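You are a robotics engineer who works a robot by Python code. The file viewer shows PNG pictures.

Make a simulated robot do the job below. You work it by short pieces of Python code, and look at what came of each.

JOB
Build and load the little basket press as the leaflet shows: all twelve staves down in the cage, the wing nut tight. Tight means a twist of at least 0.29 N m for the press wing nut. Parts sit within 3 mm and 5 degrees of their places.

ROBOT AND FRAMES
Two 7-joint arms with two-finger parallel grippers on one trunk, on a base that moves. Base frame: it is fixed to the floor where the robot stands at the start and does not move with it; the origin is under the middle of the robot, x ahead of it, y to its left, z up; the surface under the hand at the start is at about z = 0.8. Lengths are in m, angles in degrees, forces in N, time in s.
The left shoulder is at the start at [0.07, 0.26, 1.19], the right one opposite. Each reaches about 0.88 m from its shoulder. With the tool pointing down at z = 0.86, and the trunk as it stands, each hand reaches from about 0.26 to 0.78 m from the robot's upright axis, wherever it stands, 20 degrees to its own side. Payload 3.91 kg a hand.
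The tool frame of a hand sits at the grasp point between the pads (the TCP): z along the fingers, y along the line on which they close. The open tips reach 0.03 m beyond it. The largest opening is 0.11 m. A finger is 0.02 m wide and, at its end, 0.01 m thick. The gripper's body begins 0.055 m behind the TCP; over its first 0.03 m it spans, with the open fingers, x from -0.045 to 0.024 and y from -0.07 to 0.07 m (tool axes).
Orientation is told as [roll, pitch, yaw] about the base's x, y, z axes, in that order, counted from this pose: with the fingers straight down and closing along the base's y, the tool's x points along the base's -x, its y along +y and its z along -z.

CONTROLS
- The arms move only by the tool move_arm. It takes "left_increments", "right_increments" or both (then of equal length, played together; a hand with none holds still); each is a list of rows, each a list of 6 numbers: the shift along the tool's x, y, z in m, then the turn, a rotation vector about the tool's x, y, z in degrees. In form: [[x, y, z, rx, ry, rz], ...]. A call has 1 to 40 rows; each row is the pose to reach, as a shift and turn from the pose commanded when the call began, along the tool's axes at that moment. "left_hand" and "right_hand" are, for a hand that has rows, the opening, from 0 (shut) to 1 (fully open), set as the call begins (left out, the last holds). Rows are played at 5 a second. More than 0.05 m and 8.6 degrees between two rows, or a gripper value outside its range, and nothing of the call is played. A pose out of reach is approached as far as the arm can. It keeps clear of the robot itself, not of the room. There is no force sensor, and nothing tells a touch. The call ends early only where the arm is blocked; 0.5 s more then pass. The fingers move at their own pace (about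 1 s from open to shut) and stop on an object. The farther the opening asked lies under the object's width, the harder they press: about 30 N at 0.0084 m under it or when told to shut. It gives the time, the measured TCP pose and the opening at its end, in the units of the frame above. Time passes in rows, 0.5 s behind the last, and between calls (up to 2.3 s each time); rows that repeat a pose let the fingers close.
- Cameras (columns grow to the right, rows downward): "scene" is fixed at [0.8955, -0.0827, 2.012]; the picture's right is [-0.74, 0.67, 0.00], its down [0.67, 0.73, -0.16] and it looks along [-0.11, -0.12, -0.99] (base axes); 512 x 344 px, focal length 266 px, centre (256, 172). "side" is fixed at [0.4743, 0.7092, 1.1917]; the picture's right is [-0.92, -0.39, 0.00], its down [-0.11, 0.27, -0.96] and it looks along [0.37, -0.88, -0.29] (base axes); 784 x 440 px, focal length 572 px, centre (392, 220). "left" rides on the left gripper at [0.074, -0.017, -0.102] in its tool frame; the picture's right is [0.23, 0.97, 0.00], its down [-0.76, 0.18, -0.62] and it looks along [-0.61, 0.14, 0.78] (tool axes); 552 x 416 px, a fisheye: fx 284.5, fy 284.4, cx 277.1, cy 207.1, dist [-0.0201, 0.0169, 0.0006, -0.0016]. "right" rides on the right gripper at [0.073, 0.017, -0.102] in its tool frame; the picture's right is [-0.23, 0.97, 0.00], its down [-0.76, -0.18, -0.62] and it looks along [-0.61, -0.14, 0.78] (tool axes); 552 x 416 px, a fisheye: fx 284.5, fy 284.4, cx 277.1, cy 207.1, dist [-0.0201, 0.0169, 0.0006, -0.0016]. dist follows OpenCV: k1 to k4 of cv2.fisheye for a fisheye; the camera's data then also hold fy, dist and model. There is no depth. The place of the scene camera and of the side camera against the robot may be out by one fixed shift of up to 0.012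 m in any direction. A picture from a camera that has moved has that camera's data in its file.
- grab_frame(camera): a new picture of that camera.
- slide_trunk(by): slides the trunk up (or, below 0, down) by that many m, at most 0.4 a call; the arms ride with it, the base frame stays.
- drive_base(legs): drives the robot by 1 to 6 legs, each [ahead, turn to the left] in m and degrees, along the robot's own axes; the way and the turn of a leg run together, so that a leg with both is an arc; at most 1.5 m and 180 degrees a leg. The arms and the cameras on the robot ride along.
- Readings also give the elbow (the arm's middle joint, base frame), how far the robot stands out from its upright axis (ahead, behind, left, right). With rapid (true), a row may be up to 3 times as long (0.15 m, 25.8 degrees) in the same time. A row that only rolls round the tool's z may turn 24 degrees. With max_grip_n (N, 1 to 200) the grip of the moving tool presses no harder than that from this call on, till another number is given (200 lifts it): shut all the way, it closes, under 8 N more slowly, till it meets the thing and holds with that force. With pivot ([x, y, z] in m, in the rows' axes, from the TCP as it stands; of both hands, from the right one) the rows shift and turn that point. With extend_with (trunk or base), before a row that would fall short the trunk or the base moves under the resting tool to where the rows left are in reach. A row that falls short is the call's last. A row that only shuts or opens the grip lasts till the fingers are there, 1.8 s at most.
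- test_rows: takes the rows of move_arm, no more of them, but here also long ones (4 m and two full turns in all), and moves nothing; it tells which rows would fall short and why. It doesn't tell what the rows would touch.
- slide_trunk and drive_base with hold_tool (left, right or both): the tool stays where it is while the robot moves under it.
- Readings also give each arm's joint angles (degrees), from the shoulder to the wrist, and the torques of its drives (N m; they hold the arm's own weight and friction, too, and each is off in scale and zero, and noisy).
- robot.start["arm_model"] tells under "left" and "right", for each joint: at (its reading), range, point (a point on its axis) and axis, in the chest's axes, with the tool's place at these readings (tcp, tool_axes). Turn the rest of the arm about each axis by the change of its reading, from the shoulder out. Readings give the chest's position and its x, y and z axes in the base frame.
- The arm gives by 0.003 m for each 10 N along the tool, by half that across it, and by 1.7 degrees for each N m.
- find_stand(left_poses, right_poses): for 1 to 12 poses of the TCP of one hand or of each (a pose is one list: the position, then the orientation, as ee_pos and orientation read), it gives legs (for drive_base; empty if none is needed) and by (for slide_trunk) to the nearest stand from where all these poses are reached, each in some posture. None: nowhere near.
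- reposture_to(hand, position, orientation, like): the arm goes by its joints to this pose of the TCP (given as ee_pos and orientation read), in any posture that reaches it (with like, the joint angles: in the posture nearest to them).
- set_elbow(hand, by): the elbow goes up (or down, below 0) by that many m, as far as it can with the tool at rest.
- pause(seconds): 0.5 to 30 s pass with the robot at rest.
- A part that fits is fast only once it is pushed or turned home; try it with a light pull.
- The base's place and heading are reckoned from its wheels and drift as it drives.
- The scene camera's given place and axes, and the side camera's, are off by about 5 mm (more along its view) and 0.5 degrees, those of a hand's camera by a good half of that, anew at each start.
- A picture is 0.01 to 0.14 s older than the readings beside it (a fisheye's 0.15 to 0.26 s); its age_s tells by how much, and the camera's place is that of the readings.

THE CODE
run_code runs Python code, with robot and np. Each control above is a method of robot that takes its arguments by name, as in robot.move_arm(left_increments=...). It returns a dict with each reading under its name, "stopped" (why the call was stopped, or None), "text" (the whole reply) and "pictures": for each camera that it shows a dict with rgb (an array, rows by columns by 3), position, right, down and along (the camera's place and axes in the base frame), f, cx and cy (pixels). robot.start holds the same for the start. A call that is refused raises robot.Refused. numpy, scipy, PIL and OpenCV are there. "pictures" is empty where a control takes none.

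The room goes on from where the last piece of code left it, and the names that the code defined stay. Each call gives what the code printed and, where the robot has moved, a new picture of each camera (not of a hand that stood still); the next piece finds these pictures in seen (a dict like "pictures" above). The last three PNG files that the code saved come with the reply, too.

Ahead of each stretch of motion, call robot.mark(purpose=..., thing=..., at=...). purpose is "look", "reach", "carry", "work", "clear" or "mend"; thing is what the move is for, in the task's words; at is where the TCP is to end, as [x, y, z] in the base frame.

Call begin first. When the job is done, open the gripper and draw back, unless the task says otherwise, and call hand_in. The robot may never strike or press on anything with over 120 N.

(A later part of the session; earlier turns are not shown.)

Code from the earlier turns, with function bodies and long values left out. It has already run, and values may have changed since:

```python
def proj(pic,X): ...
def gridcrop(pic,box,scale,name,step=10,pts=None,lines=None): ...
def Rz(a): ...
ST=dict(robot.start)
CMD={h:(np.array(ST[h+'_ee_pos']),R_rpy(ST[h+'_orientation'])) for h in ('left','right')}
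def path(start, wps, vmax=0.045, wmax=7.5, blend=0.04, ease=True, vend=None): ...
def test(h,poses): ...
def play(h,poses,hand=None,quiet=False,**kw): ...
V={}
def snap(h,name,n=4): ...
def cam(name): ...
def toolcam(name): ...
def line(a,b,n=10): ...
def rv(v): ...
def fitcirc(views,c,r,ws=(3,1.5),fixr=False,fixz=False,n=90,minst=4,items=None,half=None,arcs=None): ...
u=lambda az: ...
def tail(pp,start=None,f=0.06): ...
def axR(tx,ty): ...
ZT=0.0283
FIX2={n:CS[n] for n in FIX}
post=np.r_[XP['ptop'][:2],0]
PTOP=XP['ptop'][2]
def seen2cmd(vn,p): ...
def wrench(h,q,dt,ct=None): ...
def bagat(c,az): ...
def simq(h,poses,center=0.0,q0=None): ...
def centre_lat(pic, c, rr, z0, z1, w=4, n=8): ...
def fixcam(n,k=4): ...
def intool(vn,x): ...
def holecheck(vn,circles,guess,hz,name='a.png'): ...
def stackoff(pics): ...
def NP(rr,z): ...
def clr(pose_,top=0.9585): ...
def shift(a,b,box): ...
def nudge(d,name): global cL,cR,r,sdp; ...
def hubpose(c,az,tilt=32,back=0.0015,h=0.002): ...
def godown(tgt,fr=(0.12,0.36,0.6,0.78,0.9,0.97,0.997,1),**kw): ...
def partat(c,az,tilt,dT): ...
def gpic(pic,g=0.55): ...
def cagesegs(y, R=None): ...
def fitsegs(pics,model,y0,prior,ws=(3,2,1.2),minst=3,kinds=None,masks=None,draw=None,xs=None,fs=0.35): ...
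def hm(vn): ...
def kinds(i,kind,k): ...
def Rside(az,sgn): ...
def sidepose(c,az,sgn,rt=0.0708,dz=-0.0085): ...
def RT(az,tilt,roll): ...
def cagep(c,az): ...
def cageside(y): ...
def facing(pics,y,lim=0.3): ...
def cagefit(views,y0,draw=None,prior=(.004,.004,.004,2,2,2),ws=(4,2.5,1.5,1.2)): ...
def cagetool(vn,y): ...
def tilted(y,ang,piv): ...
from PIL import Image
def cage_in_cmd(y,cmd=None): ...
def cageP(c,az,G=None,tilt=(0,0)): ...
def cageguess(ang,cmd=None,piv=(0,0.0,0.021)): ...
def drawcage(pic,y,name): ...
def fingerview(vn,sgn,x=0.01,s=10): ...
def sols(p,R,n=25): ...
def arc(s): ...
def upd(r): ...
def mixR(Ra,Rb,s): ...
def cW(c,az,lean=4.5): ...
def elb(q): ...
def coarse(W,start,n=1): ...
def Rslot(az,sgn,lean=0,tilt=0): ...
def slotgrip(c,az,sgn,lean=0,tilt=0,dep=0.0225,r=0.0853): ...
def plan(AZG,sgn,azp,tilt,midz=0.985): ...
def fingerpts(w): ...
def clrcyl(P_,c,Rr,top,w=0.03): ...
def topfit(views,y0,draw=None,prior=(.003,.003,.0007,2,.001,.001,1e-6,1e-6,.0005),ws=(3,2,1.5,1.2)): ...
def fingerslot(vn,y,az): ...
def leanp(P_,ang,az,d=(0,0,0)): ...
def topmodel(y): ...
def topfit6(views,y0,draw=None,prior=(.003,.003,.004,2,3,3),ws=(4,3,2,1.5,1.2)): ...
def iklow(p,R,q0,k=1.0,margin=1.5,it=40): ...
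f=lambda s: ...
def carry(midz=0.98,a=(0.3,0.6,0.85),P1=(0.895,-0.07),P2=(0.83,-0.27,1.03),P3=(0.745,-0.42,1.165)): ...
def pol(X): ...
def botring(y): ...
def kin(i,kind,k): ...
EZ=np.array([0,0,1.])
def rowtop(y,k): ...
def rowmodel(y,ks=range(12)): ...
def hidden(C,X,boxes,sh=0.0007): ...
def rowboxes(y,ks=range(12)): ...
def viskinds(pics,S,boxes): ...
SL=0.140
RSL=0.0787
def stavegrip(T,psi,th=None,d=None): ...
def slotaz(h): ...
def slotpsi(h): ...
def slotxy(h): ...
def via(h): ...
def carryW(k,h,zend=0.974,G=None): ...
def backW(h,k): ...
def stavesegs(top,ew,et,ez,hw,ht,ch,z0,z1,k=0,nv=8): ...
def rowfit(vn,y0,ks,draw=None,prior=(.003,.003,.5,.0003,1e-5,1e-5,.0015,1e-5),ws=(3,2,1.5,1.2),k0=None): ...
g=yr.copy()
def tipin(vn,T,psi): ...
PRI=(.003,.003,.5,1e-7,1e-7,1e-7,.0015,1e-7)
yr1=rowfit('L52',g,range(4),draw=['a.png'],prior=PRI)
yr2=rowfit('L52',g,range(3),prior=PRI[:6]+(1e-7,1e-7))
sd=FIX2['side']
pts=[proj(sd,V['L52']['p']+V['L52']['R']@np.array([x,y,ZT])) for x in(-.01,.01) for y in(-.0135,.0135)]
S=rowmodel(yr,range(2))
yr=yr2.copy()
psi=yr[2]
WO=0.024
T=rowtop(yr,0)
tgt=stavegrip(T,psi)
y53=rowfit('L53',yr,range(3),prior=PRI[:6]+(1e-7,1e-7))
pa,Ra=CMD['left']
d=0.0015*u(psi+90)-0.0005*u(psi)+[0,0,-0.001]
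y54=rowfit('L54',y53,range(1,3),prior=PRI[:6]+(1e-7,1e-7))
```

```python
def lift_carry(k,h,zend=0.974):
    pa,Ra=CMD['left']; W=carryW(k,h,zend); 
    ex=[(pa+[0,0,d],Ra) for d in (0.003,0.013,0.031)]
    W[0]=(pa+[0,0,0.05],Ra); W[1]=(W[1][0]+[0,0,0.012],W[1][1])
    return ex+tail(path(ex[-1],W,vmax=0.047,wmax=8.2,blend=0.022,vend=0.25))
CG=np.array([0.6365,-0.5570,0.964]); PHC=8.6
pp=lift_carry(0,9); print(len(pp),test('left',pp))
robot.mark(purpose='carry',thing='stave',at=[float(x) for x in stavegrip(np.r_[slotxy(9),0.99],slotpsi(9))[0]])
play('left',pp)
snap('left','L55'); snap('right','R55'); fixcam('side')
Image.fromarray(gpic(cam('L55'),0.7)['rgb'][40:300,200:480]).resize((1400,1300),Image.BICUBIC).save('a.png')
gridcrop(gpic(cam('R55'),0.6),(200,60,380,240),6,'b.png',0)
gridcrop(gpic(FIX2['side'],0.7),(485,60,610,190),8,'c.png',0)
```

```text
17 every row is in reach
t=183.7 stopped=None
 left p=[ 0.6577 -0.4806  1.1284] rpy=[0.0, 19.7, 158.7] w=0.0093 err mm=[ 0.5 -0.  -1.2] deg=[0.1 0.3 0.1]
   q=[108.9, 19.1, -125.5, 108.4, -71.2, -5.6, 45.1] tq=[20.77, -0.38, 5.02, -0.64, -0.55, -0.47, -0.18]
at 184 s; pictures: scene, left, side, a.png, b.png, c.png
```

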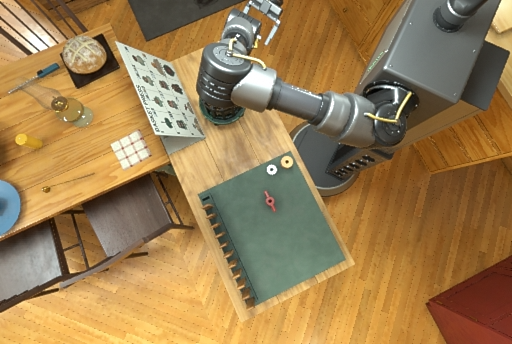

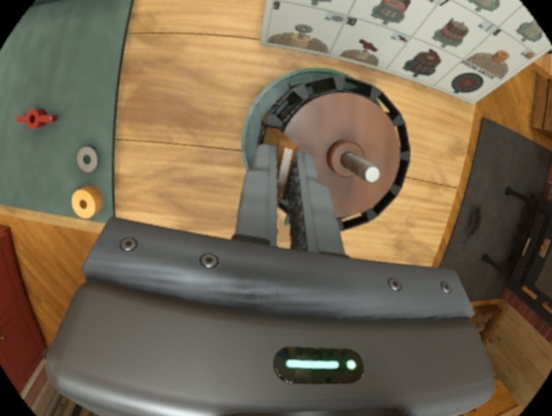

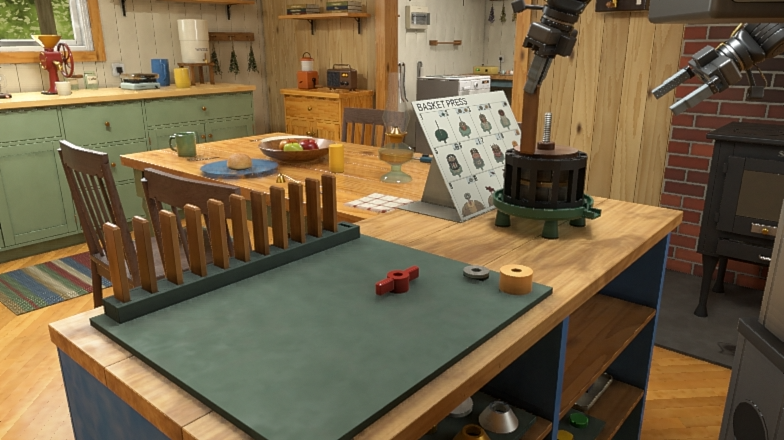

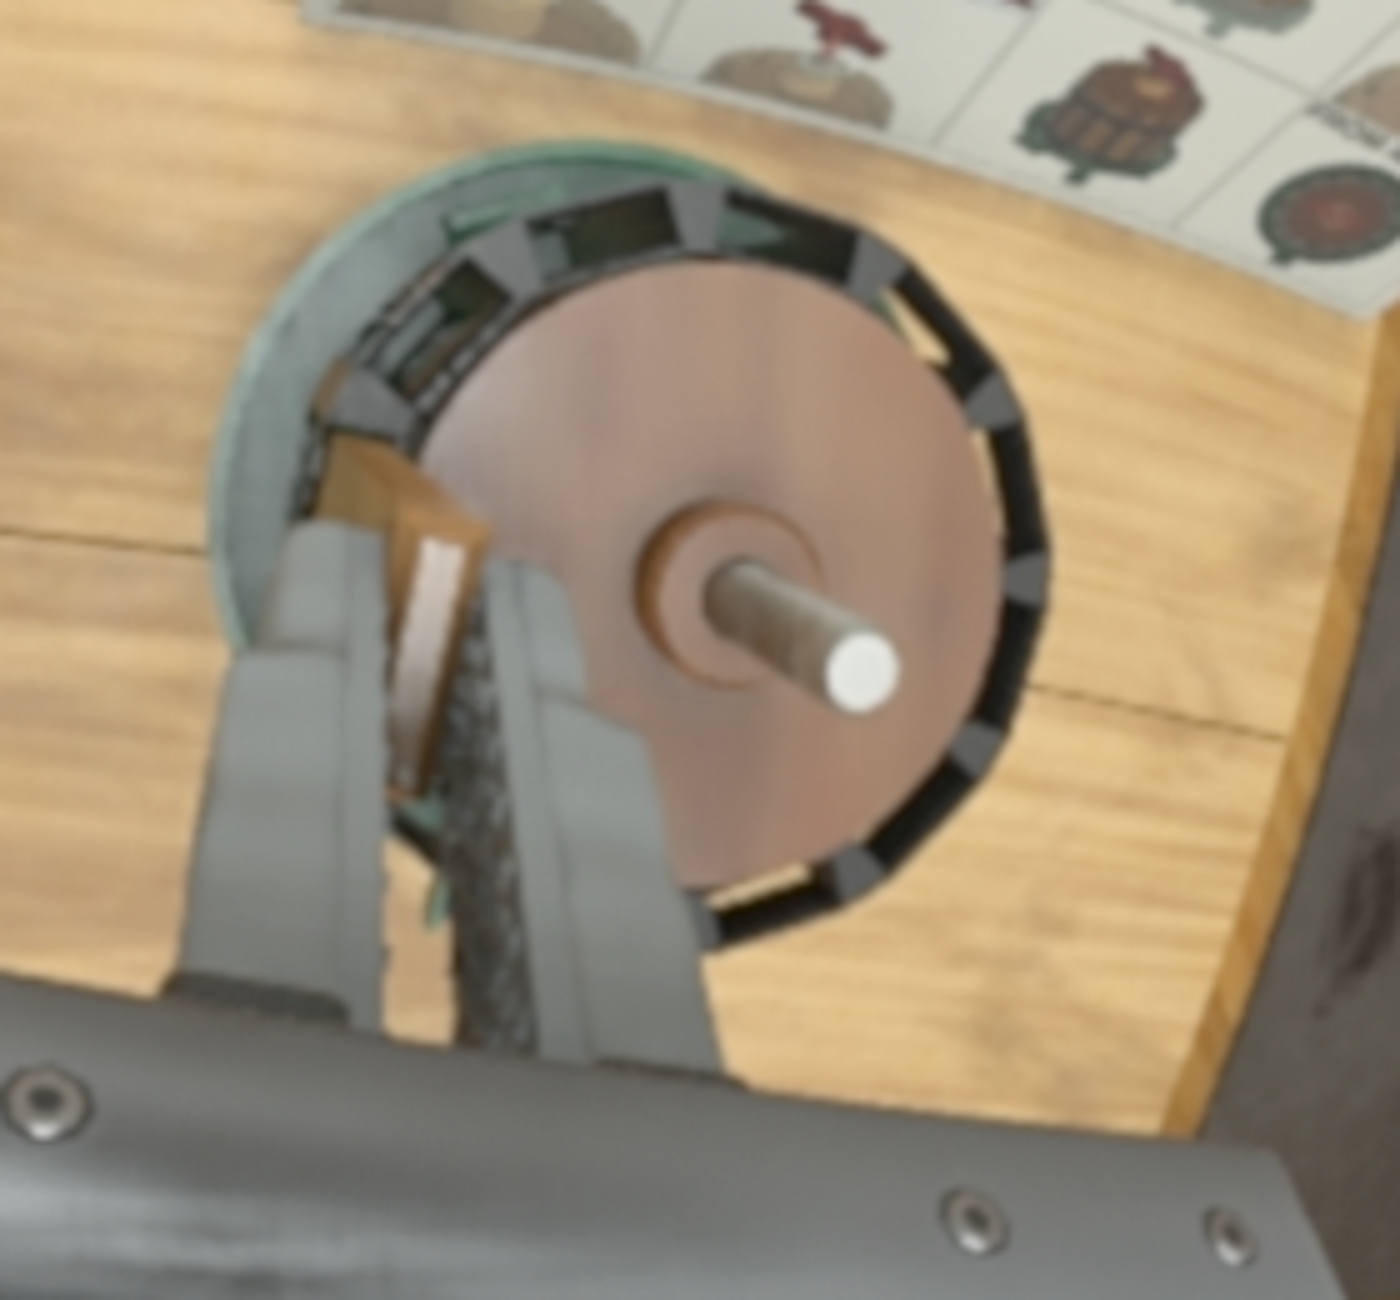

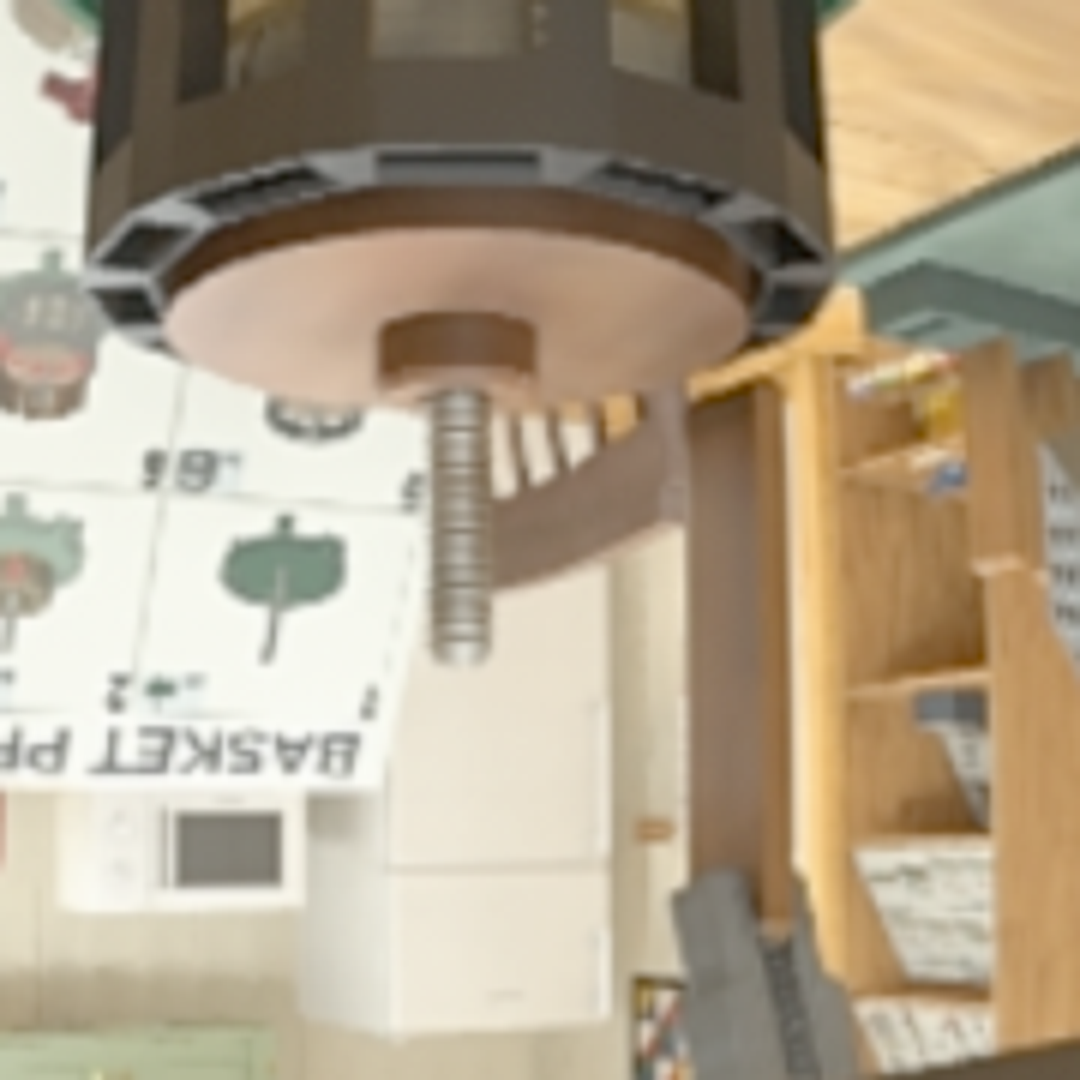

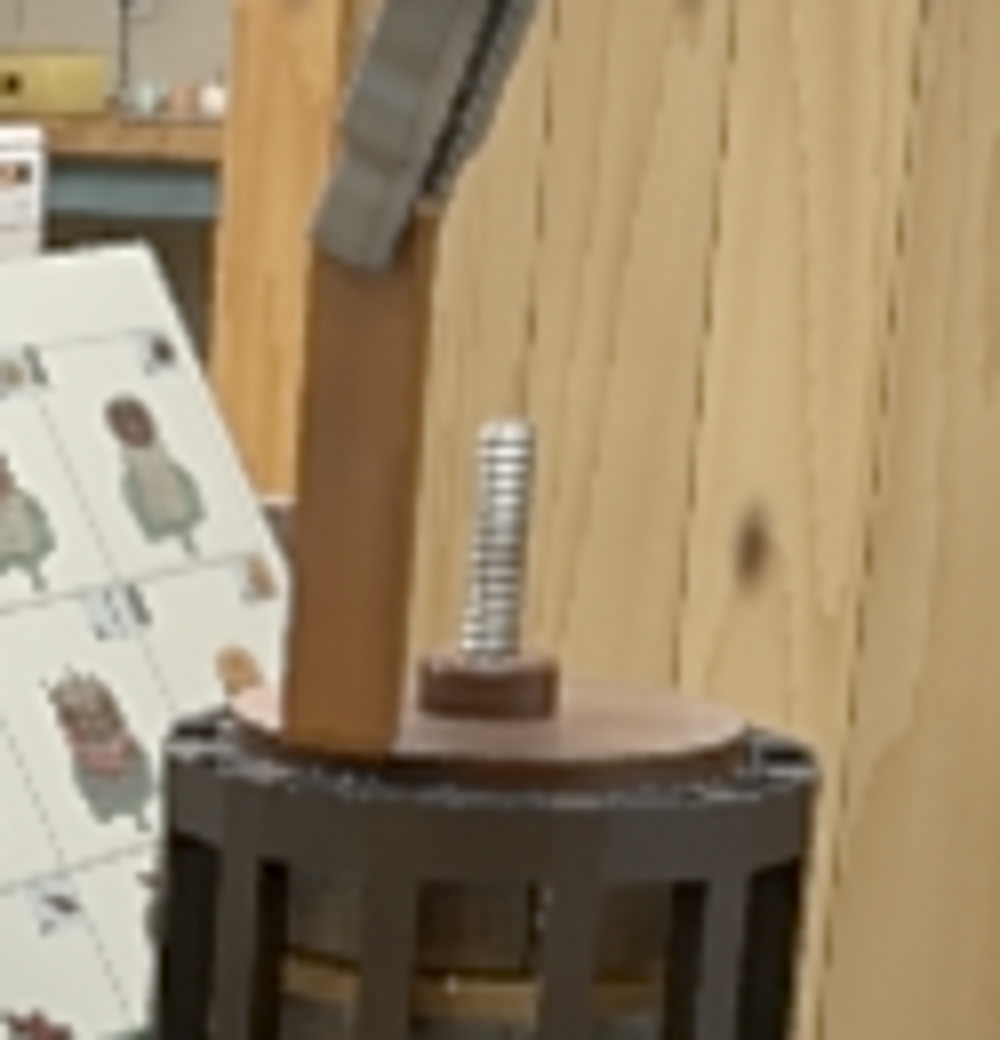

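```python
DONE=[]; SHW=0.0152; SHT=0.005; STOP=0.990
def plate_hidden(C,X,c=None):
    c=CG if c is None else c; s=(C[2]-0.974)/(C[2]-X[:,2]); P_=C+(X-C)*s[:,None]
    return (np.linalg.norm(P_[:,:2]-c[:2],axis=1)<0.0685)
def doneboxes(c,phi): return [(np.r_[c[:2]+RSL*u(phi-30*(h-11))[:2],STOP-0.07],Rz(phi-30*(h-11)+90),(SHW,SHT,0.07)) for h in DONE]
def stavepose(y):  # y: bottom x,y,z, psi, tx,ty
    R=axR(y[4],y[5])@Rz(y[3]); return np.array(y[:3]),R
def stavebox(y): b,R=stavepose(y); return (b+R[:,2]*SL/2,R,(SHW,SHT,SL/2))
def postbox(): return (np.r_[CG[:2],1.01],np.eye(3),(0.0075,0.0075,0.043))
def cagetopmodel(y,dn=True):
    S=cagesegs([y[0],y[1],y[2],y[3],0.0854,0.0720,0.0715,0.0857,0.0156]); out=[s for s in S]
    for k in range(12):
        er=u(y[3]+30*k); et=u(y[3]+30*k+90); c=np.array(y[:3])+0.0868*er; out.append(('sil',k,line(c-0.019*et,c+0.019*et,8)))
    for h in DONE:
        a=y[3]-30*(h-11); T=np.r_[np.array(y[:2])+RSL*u(a)[:2],y[2]+STOP-0.964]
        out+=[(('d',)+s[0],h,s[2]) for s in stavesegs(T,u(a+90),u(a),EZ,SHW,SHT,0.0045,0.007,0.024,h,nv=3)]
    return out
def cageL(vn,y0,held=None,draw=None,prior=(.003,.003,.0015,1),ws=(3,2,1.5,1.2)):
    pic=cam(vn); C=pic['position']; boxes=doneboxes(y0,y0[3])+[postbox()]+([stavebox(held)] if held is not None else [])
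    big=[(b[0],b[1],np.array(b[2])+0.002) for b in boxes]; D={(s[0],s[1]):s[2] for s in cagetopmodel(y0)}
    def kinds(i,kind,k):
        if kind[0]=='d': return False
        X=D[(kind,k)]
        if (plate_hidden(C,X,y0)|hidden(C,X,big)).mean()>0.2: return False
        er=u(y0[3]+30*k); far=(C-np.array(y0[:3]))@er<0.07
        if ((11-k-1)%12+1) in DONE and kind!='sil': return False
        if kind=='sil': return far
        if kind=='out': return not far
        return True
    y,e,n=fitsegs([pic],cagetopmodel,y0,prior,ws=ws,minst=2.5,kinds=kinds,masks=[hm(vn)],draw=draw); print(' cageL',vn,y.round(4),round(e,2),n); return y
def heldmodel(y):
    b,R=stavepose(y); ew,et,ez=R.T; T=b+SL*ez; out=stavesegs(T,ew,et,ez,SHW,SHT,0.0045,0.022,SL-0.008,0,nv=12)
    for a in(-1,1):
        out.append((('bw',a,0),0,line(b+a*SHW*ew-.6*SHT*et+.0045*ez,b+a*SHW*ew+.6*SHT*et+.0045*ez,4)))
        out.append((('bt',0,a),0,line(b+a*SHT*et-.7*SHW*ew+.0045*ez,b+a*SHT*et+.7*SHW*ew+.0045*ez,5)))
        out.append((('bb',0,a),0,line(b+a*.0025*et-.6*SHW*ew,b+a*.0025*et+.6*SHW*ew,5)))
    return out
def nominal(vn=None,P_=None):
    p,R=P_ or (V[vn]['p'],V[vn]['R']); G=stavegrip([0,0,0],0); Rs=R@G[1].T; T=p-Rs@G[0]; b=T-SL*Rs[:,2]
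    n=Rs[:,2]; w=np.cross(EZ,n); Rz_=rv(w).T@Rs; return np.r_[b,np.degrees(np.arctan2(Rz_[1,0],Rz_[0,0])),np.degrees(w[:2])]
y0=nominal('L55'); print(y0,slotxy(9))
yc=cageL('L55',np.r_[CG,PHC],held=y0,draw=['a.png'])
print(fitcirc(['L55'],np.r_[CG[:2],PTOP],0.0064,fixz=True))
S=heldmodel(y0)
gridcrop(gpic(cam('L55'),0.7),(250,110,320,210),12,'b.png',0,lines=[proj(cam('L55'),s[2]) for s in S if s[0][0] in('v','sw','bw')])
gridcrop(gpic(FIX2['side'],0.7),(505,75,560,170),11,'c.png',0,lines=[proj(FIX2['side'],s[2]) for s in S])
```

```text
[  0.6644  -0.4834   0.9725 -21.3152   0.0975   0.251 ] [ 0.6652 -0.4837]
 cageL L55 [ 0.6359 -0.5583  0.9586  8.3019] 0.2 150
(array([ 0.6371, -0.557 ,  1.051 ,  0.0061]), np.float64(0.03125724474117156), 92)
at 184 s; pictures: a.png, b.png, c.png
```

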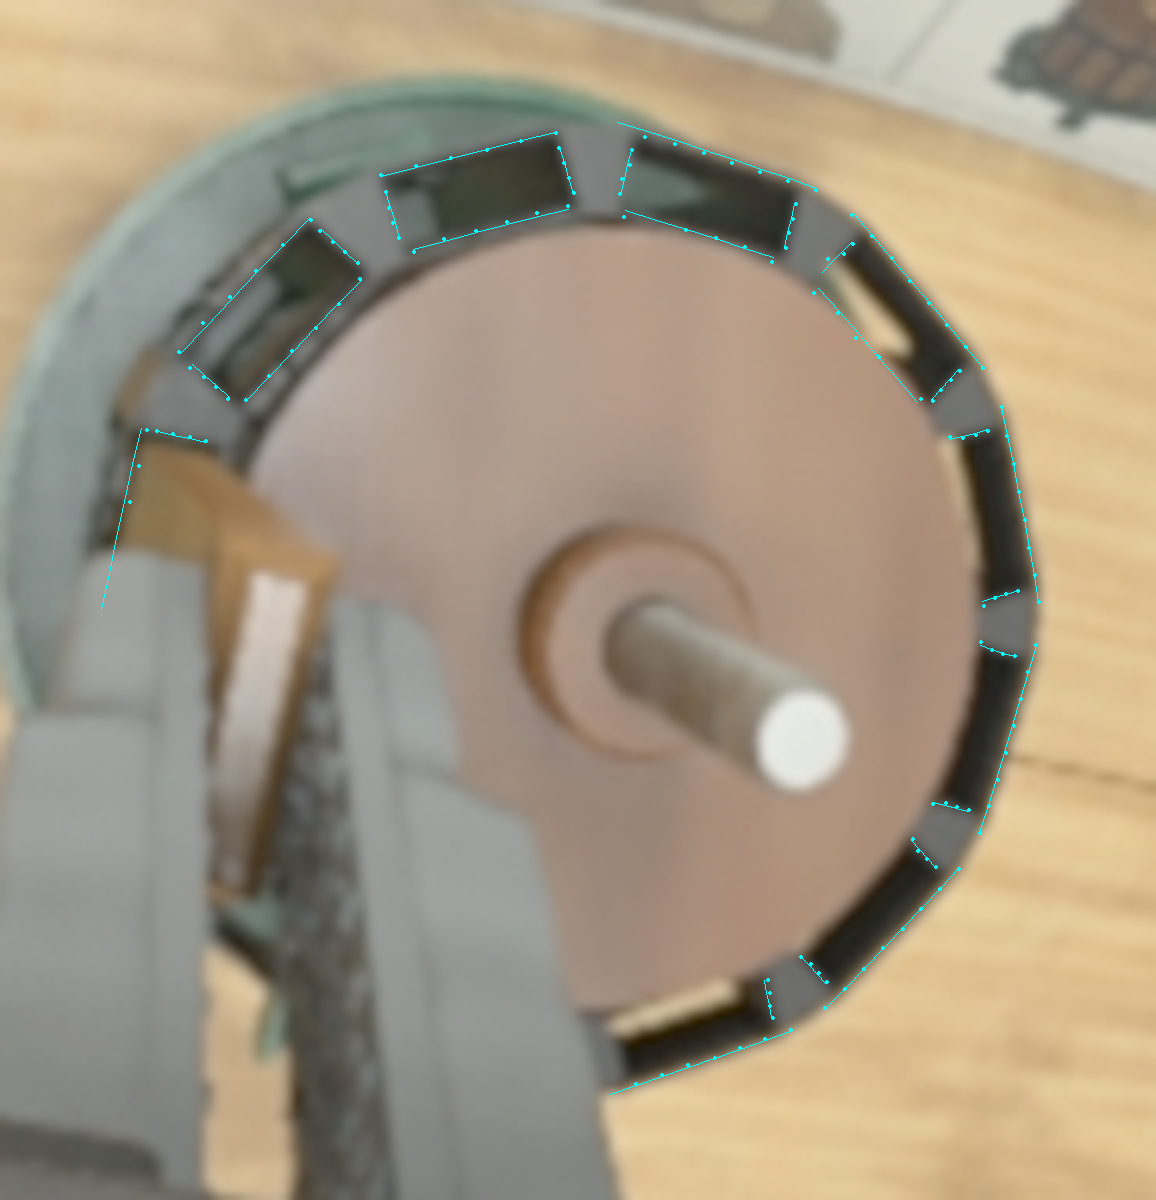

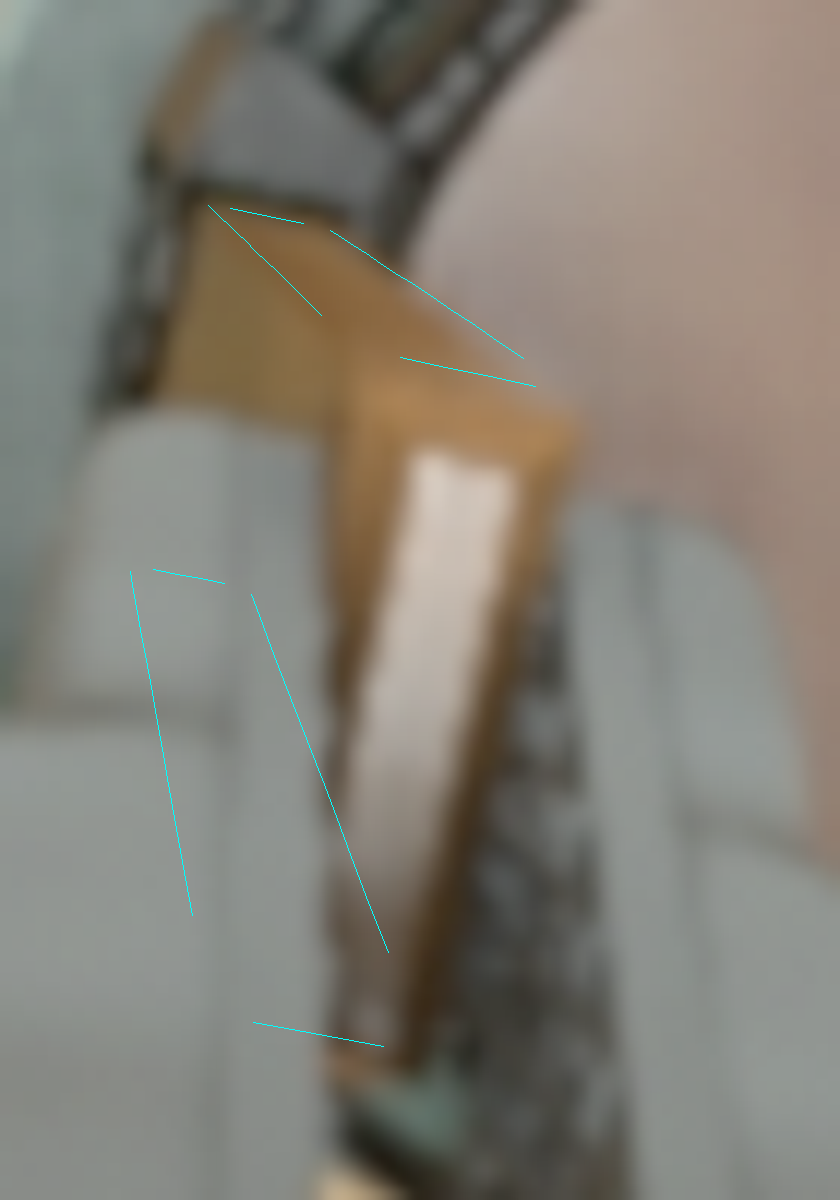

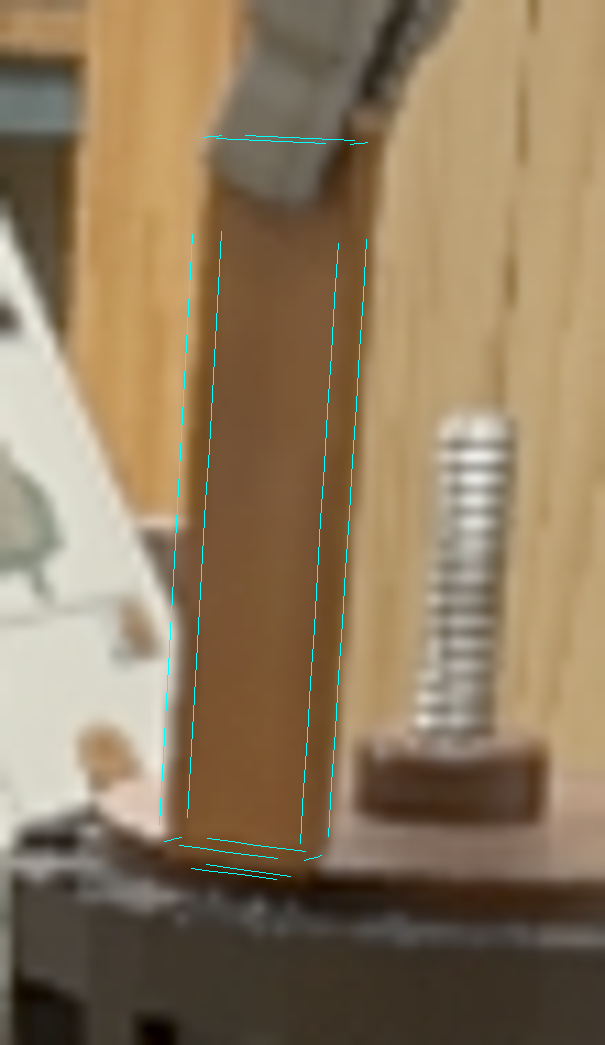

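```python
def cagetopmodel(y):
    S=cagesegs([y[0],y[1],y[2],y[3],0.0854,0.0720,0.0715,0.0857,y[4]]); out=[s for s in S if s[0] in('e1','e2')]
    for k in range(12):
        er=u(y[3]+30*k); et=u(y[3]+30*k+90); c=np.array(y[:3])+y[5]*er; out.append(('sil',k,line(c-0.019*et,c+0.019*et,6)))
    return out
def cageL(vn,y0,held=None,draw=None,prior=(.003,.003,1e-7,1,.001,.002),ws=(3,2,1.5,1.2)):
    y0=np.r_[y0[:4],0.0156,0.0862]
    pic=cam(vn); C=pic['position']; boxes=doneboxes(y0,y0[3])+[postbox()]+([stavebox(held)] if held is not None else [])
    big=[(b[0],b[1],np.array(b[2])+0.0015) for b in boxes]; D={(s[0],s[1]):s[2] for s in cagetopmodel(y0)}
    def kinds(i,kind,k):
        X=D[(kind,k)]
        if (plate_hidden(C,X,y0)|hidden(C,X,big)).mean()>0.3: return False
        er=u(y0[3]+30*k); far=(C-np.array(y0[:3]))@er<0.06
        if ((11-k-1)%12+1) in DONE and kind!='sil': return False
        return far if kind=='sil' else True
    y,e,n=fitsegs([pic],cagetopmodel,y0,prior,ws=ws,minst=2.5,kinds=kinds,masks=[hm(vn)],draw=draw); print(' cageL',vn,y.round(4),round(e,2),n); return y
yc=cageL('L55',np.r_[CG,PHC],held=y0)
def postlat(pic,z0=1.0,z1=1.045):
    # lateral offset of the post in this picture, from its two silhouettes
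    d=np.r_[post[:2],1.02]-pic['position']; d[2]=0; lat=np.cross(EZ,d/np.linalg.norm(d))
    m=lambda y:[('s',s,line(np.r_[post[:2],z0]+(y[0]+s*y[1])*lat,np.r_[post[:2],z1]+(y[0]+s*y[1])*lat,20)) for s in(-1,1)]
    y,e,n=fitsegs([pic],m,[0,0.0066],[.003,.001],ws=(2.5,1.5),minst=1.5); return y,lat,e,n
def cagelat(pic):
    d=CG-pic['position']; d[2]=0; lat=np.cross(EZ,d/np.linalg.norm(d))
    P12=np.array([np.r_[CG[:2],0]+0.0868/np.cos(np.radians(15))*u(PHC+15+30*k) for k in range(12)]); uu=proj(pic,P12+[0,0,0.95])[:,0]
    ks=(np.argmin(uu),np.argmax(uu))
    m=lambda y:[('s',k,line(P12[k]+[0,0,0.915]+(y[0]+np.sign((P12[k]-CG)@lat)*y[1])*lat,P12[k]+[0,0,0.958]+(y[0]+np.sign((P12[k]-CG)@lat)*y[1])*lat,20)) for k in ks]
    y,e,n=fitsegs([pic],m,[0,0],[.003,.001],ws=(3,1.5),minst=2); return y,lat,e,n
for pic in (cam('R55'),FIX2['side']): print('post',postlat(pic),'cage',cagelat(pic))
def stavelat(pic,y0,z0=0.008,z1=SL-0.024,draw=None):
    b,R=stavepose(y0); d=b-pic['position']; d[2]=0; lat=np.cross(EZ,d/np.linalg.norm(d))
    Cn=[b+a*SHW*R[:,0]+c*SHT*R[:,1] for a in(-1,1) for c in(-1,1)]; l=[(x-pic['position'])@lat/np.linalg.norm((x-pic['position'])[:2]) for x in Cn]; ks=((np.argmin(l),-1),(np.argmax(l),1))
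    off=lambda y,z,s:(y[0]+(y[1]-y[0])*z/SL+s*y[2])*lat+z*R[:,2]
    m=lambda y:[('s',k,line(Cn[k]+off(y,z0,s),Cn[k]+off(y,z1,s),30)) for k,s in ks]
    y,e,n=fitsegs([pic],m,[0,0,0],[.003,.003,.0005],ws=(3,2,1.5),minst=1.5,draw=draw); return y,lat,e,n
print(stavelat(cam('R55'),y0,draw=['b.png']),stavelat(FIX2['side'],y0,draw=['c.png']))
def heldL(vn,y0,draw=None):
    # offsets of the held stave from its nominal place: width dir at bottom and top, thickness dir at bottom and top, height
    b,R=stavepose(y0); ew,et,ez=R.T
    def m(y):
        B=b+y[0]*ew+y[2]*et+y[4]*ez; T=b+SL*ez+y[1]*ew+y[3]*et+y[4]*ez; e3=(T-B)/np.linalg.norm(T-B); hw=SHW+y[5]
        return [('sw',0,line(T-hw*ew-.1*SHT*et-.0045*e3,T-hw*ew-.6*SHT*et-.0045*e3,4)),
                ('v',0,line(T+hw*ew-SHT*et-.008*e3,B+hw*ew-SHT*et+.02*e3,12)),
                ('bw',0,line(B+hw*ew-.6*SHT*et+.0045*e3,B+hw*ew+.8*SHT*et+.0045*e3,5)),
                ('bt',0,line(B+SHT*et+.85*hw*ew+.0045*e3,B+SHT*et-0.1*hw*ew+.0045*e3,8)),
                ('t1',0,line(T+.0025*et+.7*hw*ew,T+.0025*et-.2*hw*ew,6)),('t2',0,line(T-.0025*et+.7*hw*ew,T-.0025*et-.2*hw*ew,6)),
                ('t3',0,line(T-.0012*et+(hw-.0025)*ew,T+.0012*et+(hw-.0025)*ew,4))]
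    y,e,n=fitsegs([cam(vn)],m,[0,-0.001,0,0,0,0],[.002,.002,.001,.0003,.001,1e-7],ws=(3,2,1.5),minst=2,draw=draw); return (y*1e3).round(2),round(e,2),n
print(heldL('L55',y0,draw=['a.png']))
```

```text
cageL L55 [ 0.6367 -0.5571  0.964   8.42    0.0154  0.0849] 0.09 103
post (array([0.0002, 0.0069]), array([-0.1464,  0.9892,  0.    ]), np.float64(0.016171852778620197), 42) cage (array([-0.0005, -0.0033]), array([-0.1476,  0.989 ,  0.    ]), np.float64(0.11476420059494874), 42)
post (array([-0.002 ,  0.0063]), array([ 0.9913,  0.1319, -0.    ]), np.float64(0.1441573832212038), 42) cage (array([-0.0003, -0.0022]), array([ 0.9913,  0.1314, -0.    ]), np.float64(0.2543798798312735), 42)
(array([-0.    , -0.0006, -0.0005]), array([-0.3063,  0.9519,  0.    ]), np.float64(0.12070390994659268), 63) (array([-0.0007, -0.0018, -0.0002]), array([ 0.9868,  0.1618, -0.    ]), np.float64(0.1209773844877141), 62)
(array([ 0.1 , -1.2 ,  0.32, -0.46, -1.61, -0.  ]), np.float64(0.14), 51)
at 184 s; pictures: b.png, c.png, a.png
```

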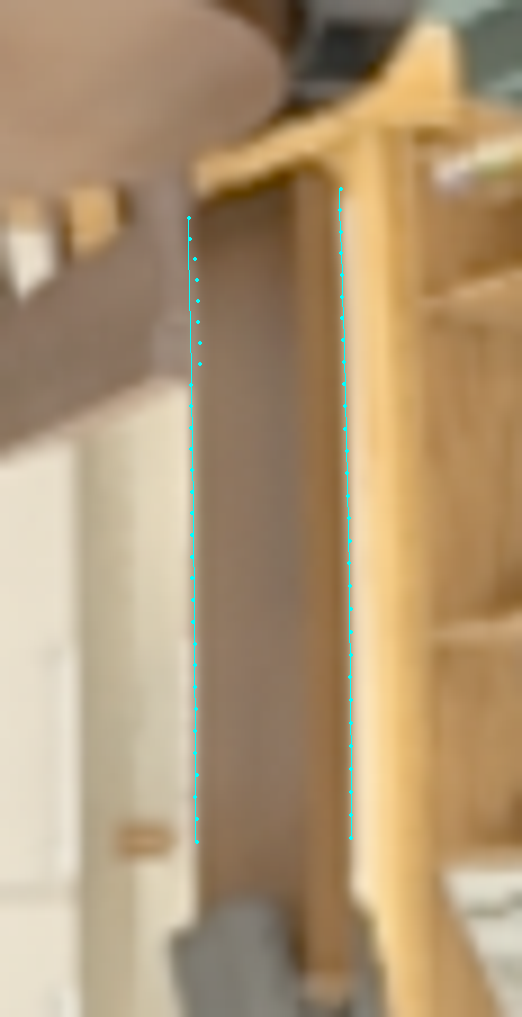

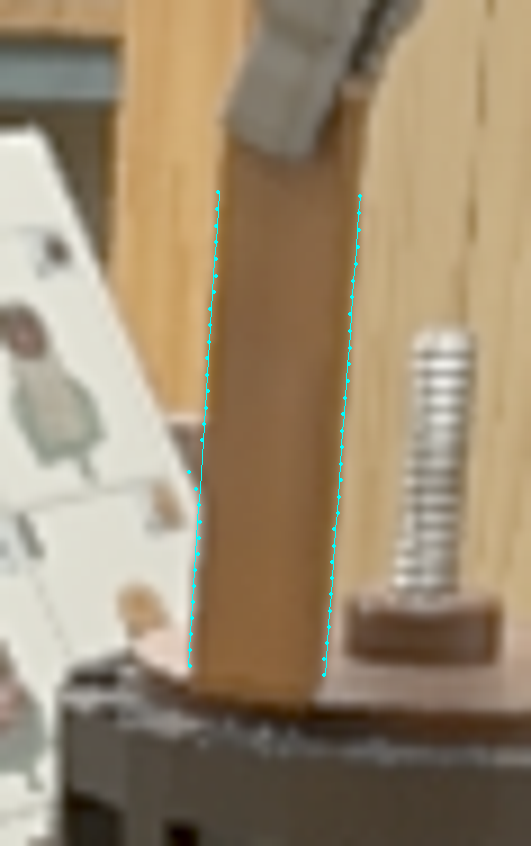

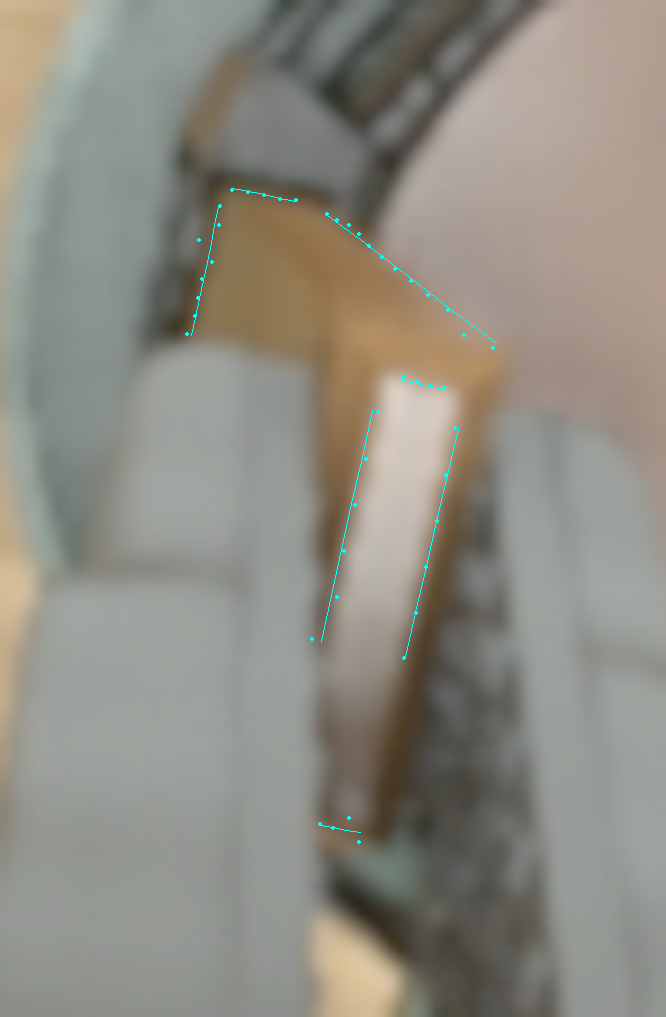

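```python
def insert_rows(bot,top,slot,phi_err,zb0,zend=0.8502):
    # bot, top: measured ends of the held stave; slot: xy; all in the frame of the same picture
    pa,Ra=CMD['left']; v=V[LASTV]; sh=pa-v['p']; n=(top-bot)/np.linalg.norm(top-bot)
    dR=Rz(phi_err)@rv(np.cross(n,EZ)); b=bot+sh
    def P(zb,s): 
        Rs=mixR(np.eye(3),dR,s); tb=np.r_[b[:2]+(np.array(slot)-bot[:2])*s,b[2]+(zb-bot[2])]; return (tb+Rs@(pa-b),Rs@Ra)
    zs=[zb0-0.0015,0.9675,0.961,0.951,0.935,0.913,0.893,0.878,0.867,0.858,0.8525,zend+0.0002,zend]
    return [P(z,0.7 if i==0 else 1) for i,z in enumerate(zs)]
LASTV='L55'; b,R=stavepose(y0); bot=b+0.0001*R[:,0]+0.0003*R[:,1]; top=b+SL*R[:,2]-0.0012*R[:,0]-0.0004*R[:,1]
slot=yc[:2]+RSL*u(yc[3]+60)[:2]
pp=insert_rows(bot,top,slot,(yc[3]+60-90)-y0[3],bot[2],zend=0.8506); print(test('left',pp))
robot.mark(purpose='work',thing='stave',at=[float(x) for x in pp[-1][0]])
tq0=np.array(ST['left_joint torques'])
play('left',pp)
snap('left','L56'); snap('right','R56'); fixcam('side')
y1=nominal('L56'); print(y1); yc=cageL('L56',yc,held=y1)
gridcrop(gpic(cam('L56'),0.7),(200,40,480,300),4.5,'a.png',0)
gridcrop(gpic(cam('R56'),0.6),(200,0,380,180),6,'b.png',0)
gridcrop(gpic(FIX2['side'],0.6),(485,100,610,230),8,'c.png',0,lines=[proj(FIX2['side'],s[2]) for s in heldmodel(y1) if s[0][0] in('sw','st')])
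```

```text
every row is in reach
t=186.7 stopped=None
 left p=[ 0.6587 -0.4808  1.0076] rpy=[0.3, 19.6, 158.5] w=0.0093 err mm=[-0.5  0.  -0.1] deg=[0.1 0.1 0.1]
   q=[92.6, 18.0, -127.1, 98.3, -66.0, -18.1, 39.9] tq=[20.63, 0.77, 3.99, -0.06, -1.0, -0.25, -0.23]
[  0.665   -0.4842   0.852  -21.6193  -0.1281   0.4329]
 cageL L56 [ 0.6361 -0.5567  0.964   8.606   0.0155  0.0853] 0.13 68
at 187 s; pictures: scene, left, side, a.png, b.png, c.png
```

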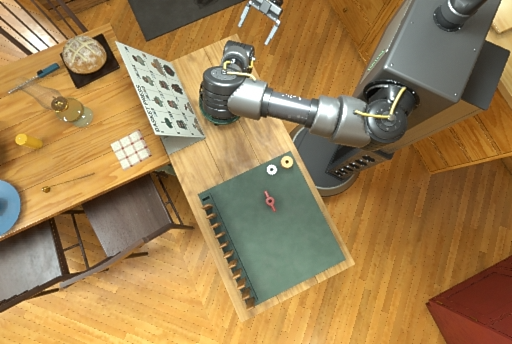

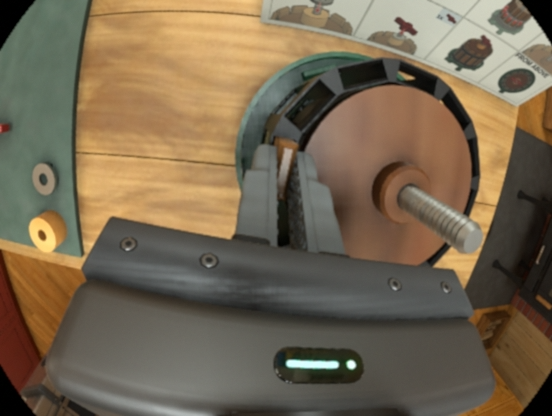

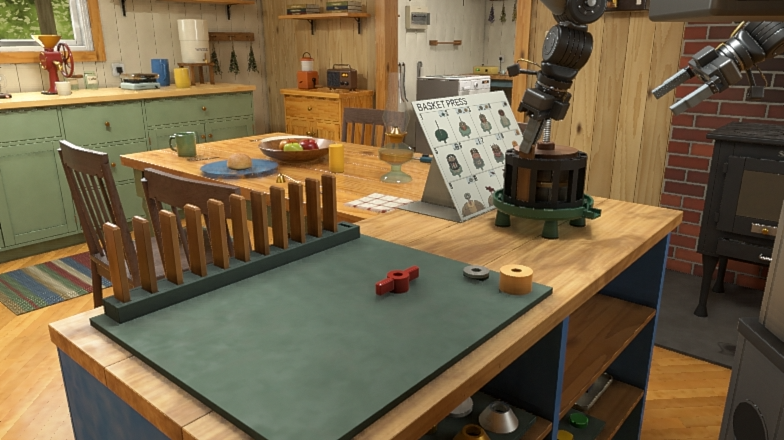

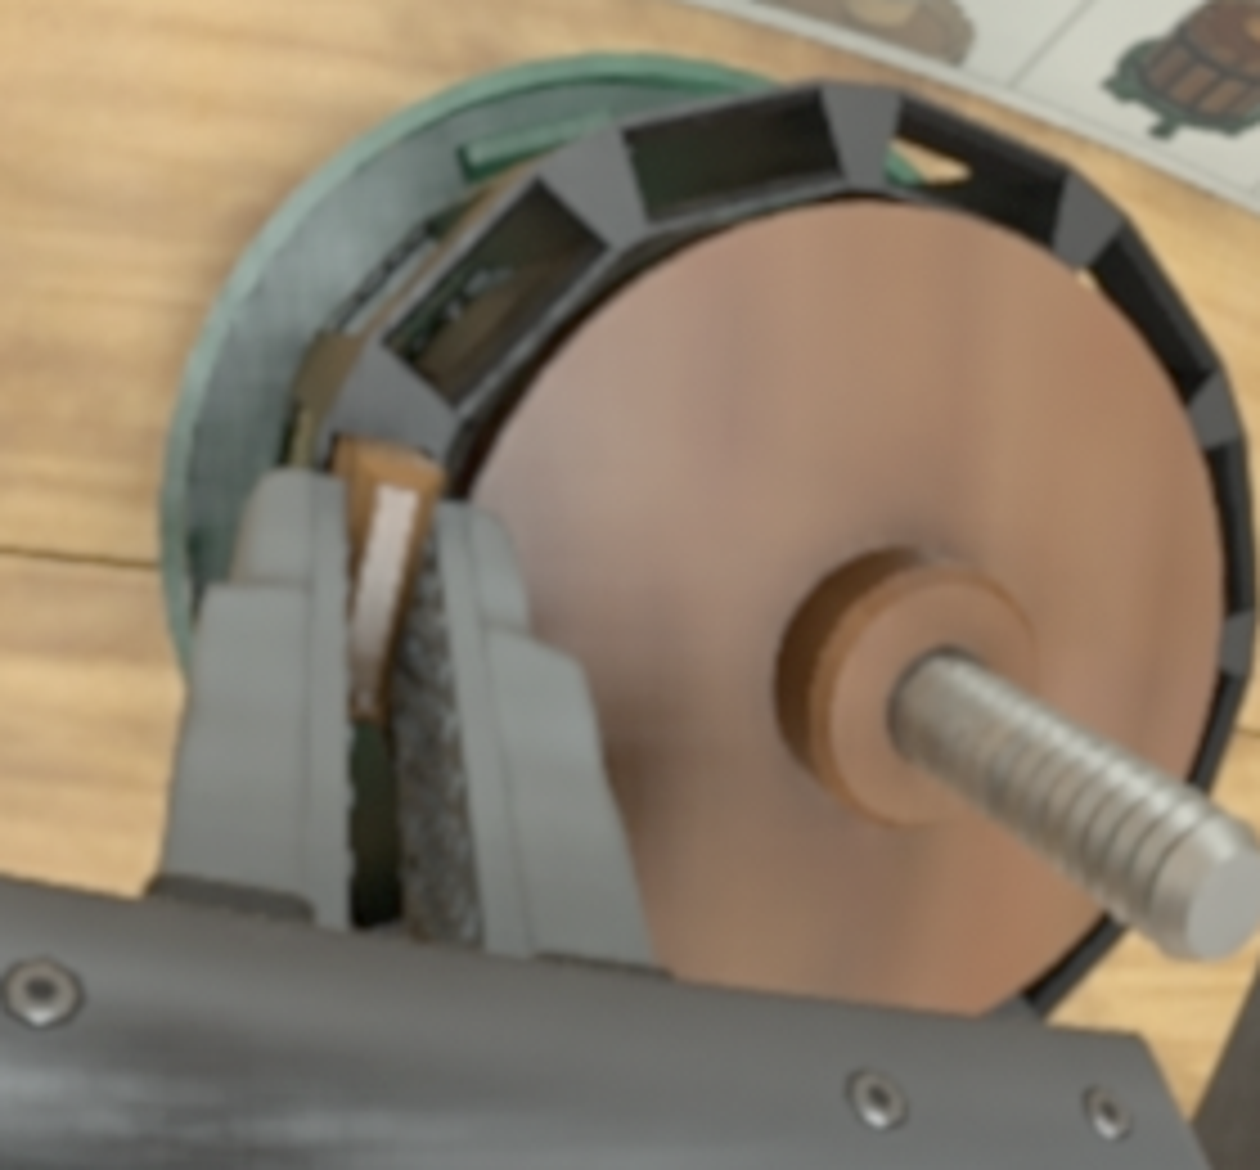

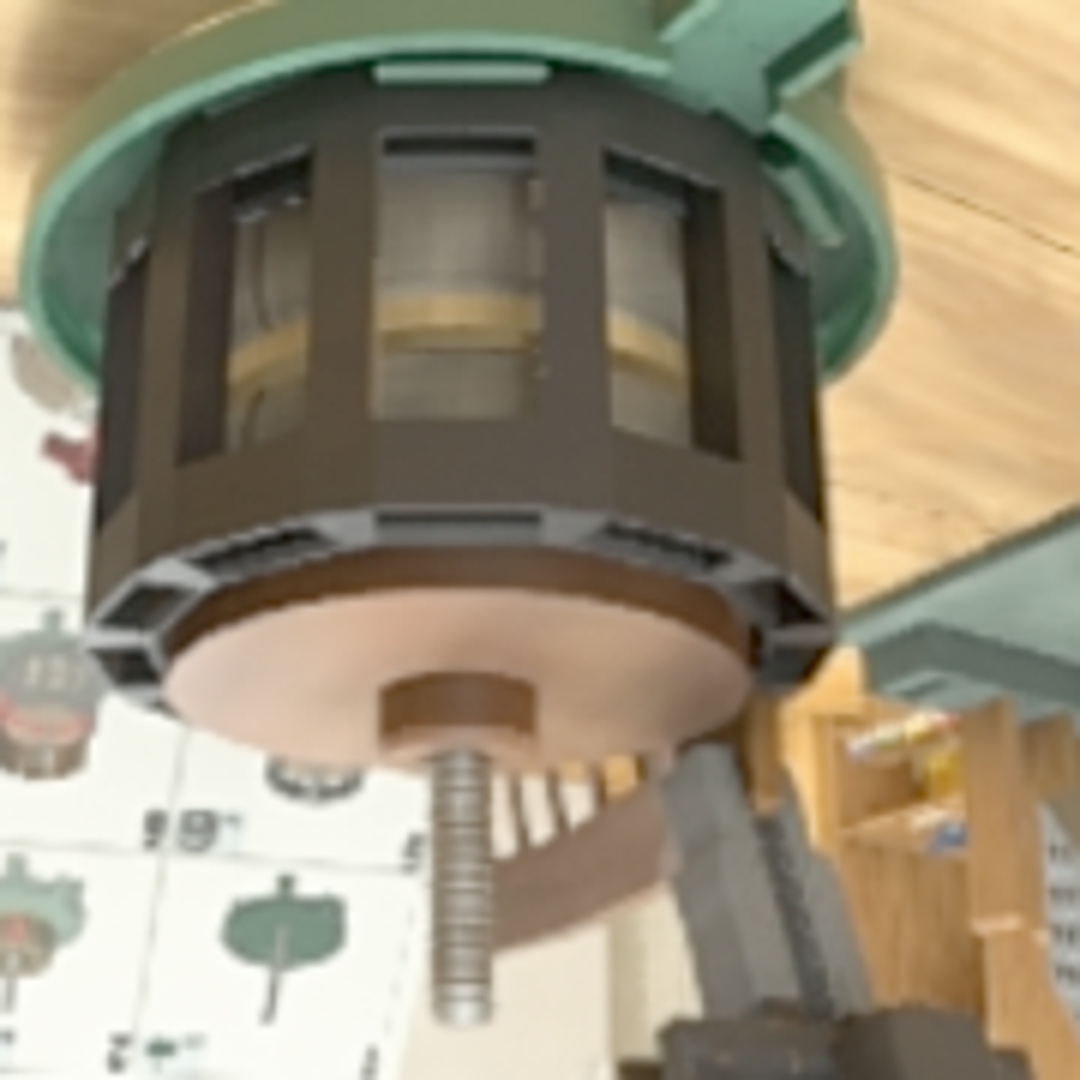

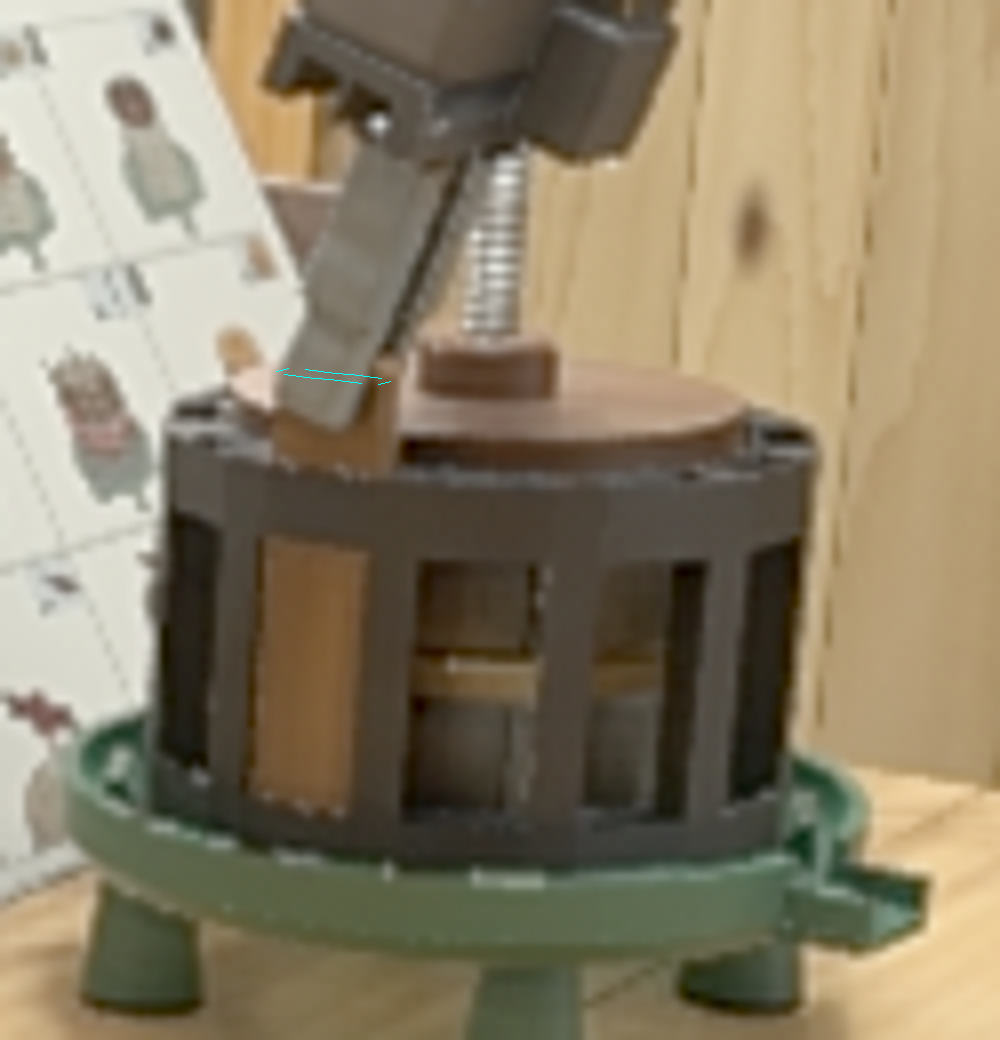

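```python
pa,Ra=CMD['left']; tq0=np.array(ST['left_joint torques'])
play('left',[(pa+[0,0,-0.0028],Ra)])
print(wrench('left',ST['left_joint angles'],np.array(ST['left_joint torques'])-tq0,ct=(0,0,0.02))[0])
snap('left','L57'); s1=dict(fixcam('side') or FIX2['side']); print(nominal('L57'),heldL('L57',nominal('L57')))
robot.mark(purpose='clear',thing='stave',at=[float(x) for x in pa+[0,0,0.03]])
play('left',[(pa+[0,0,-0.0020],Ra)],hand=0.02/0.11)
snap('left','L58'); snap('right','R58'); fixcam('side')
def seatfit(pic,h,c=None,phi=None,draw=None):
    c=CG if c is None else c; phi=PHC if phi is None else phi; a=phi-30*(h-11); b=np.r_[c[:2]+RSL*u(a)[:2],STOP]
    return b,a
a=np.hstack([gpic(s1,0.6)['rgb'][130:175,505:555],gpic(FIX2['side'],0.6)['rgb'][130:175,505:555]])
Image.fromarray(a).resize((1500,675),Image.BICUBIC).save('a.png')
a=np.hstack([gpic(cam('L57'),0.7)['rgb'][120:220,250:330],gpic(cam('L58'),0.7)['rgb'][120:220,250:330]])
Image.fromarray(a).resize((1440,900),Image.BICUBIC).save('b.png')
```

```text
t=187.3 stopped=None
 left p=[ 0.6588 -0.4811  1.0061] rpy=[0.5, 19.8, 158.4] w=0.0093 err mm=[-0.4 -0.3  1.2] deg=[-0.2  0.  -0.1]
   q=[92.4, 18.0, -127.1, 98.1, -65.9, -18.3, 39.9] tq=[19.12, -0.43, 3.55, 1.82, -1.04, -0.06, -0.15]
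[ 3.33   -5.1709  0.1219]
[  0.665   -0.4854   0.8493 -21.6633  -0.3025   0.3238] (array([-2.63, -1.02, -0.29, -0.22, -0.15, -0.  ]), np.float64(0.34), 43)
t=188.2 stopped=None
 left p=[ 0.6597 -0.4806  1.0046] rpy=[0.3, 19.8, 158.6] w=0.0203 err mm=[ 0.5  0.2 -1.1] deg=[-0.  -0.1  0.2]
   q=[92.3, 18.0, -127.1, 98.1, -65.8, -18.3, 39.8] tq=[21.8, -1.12, 5.19, -0.01, -0.58, -0.42, -0.16]
at 188 s; pictures: scene, left, side, a.png, b.png
```

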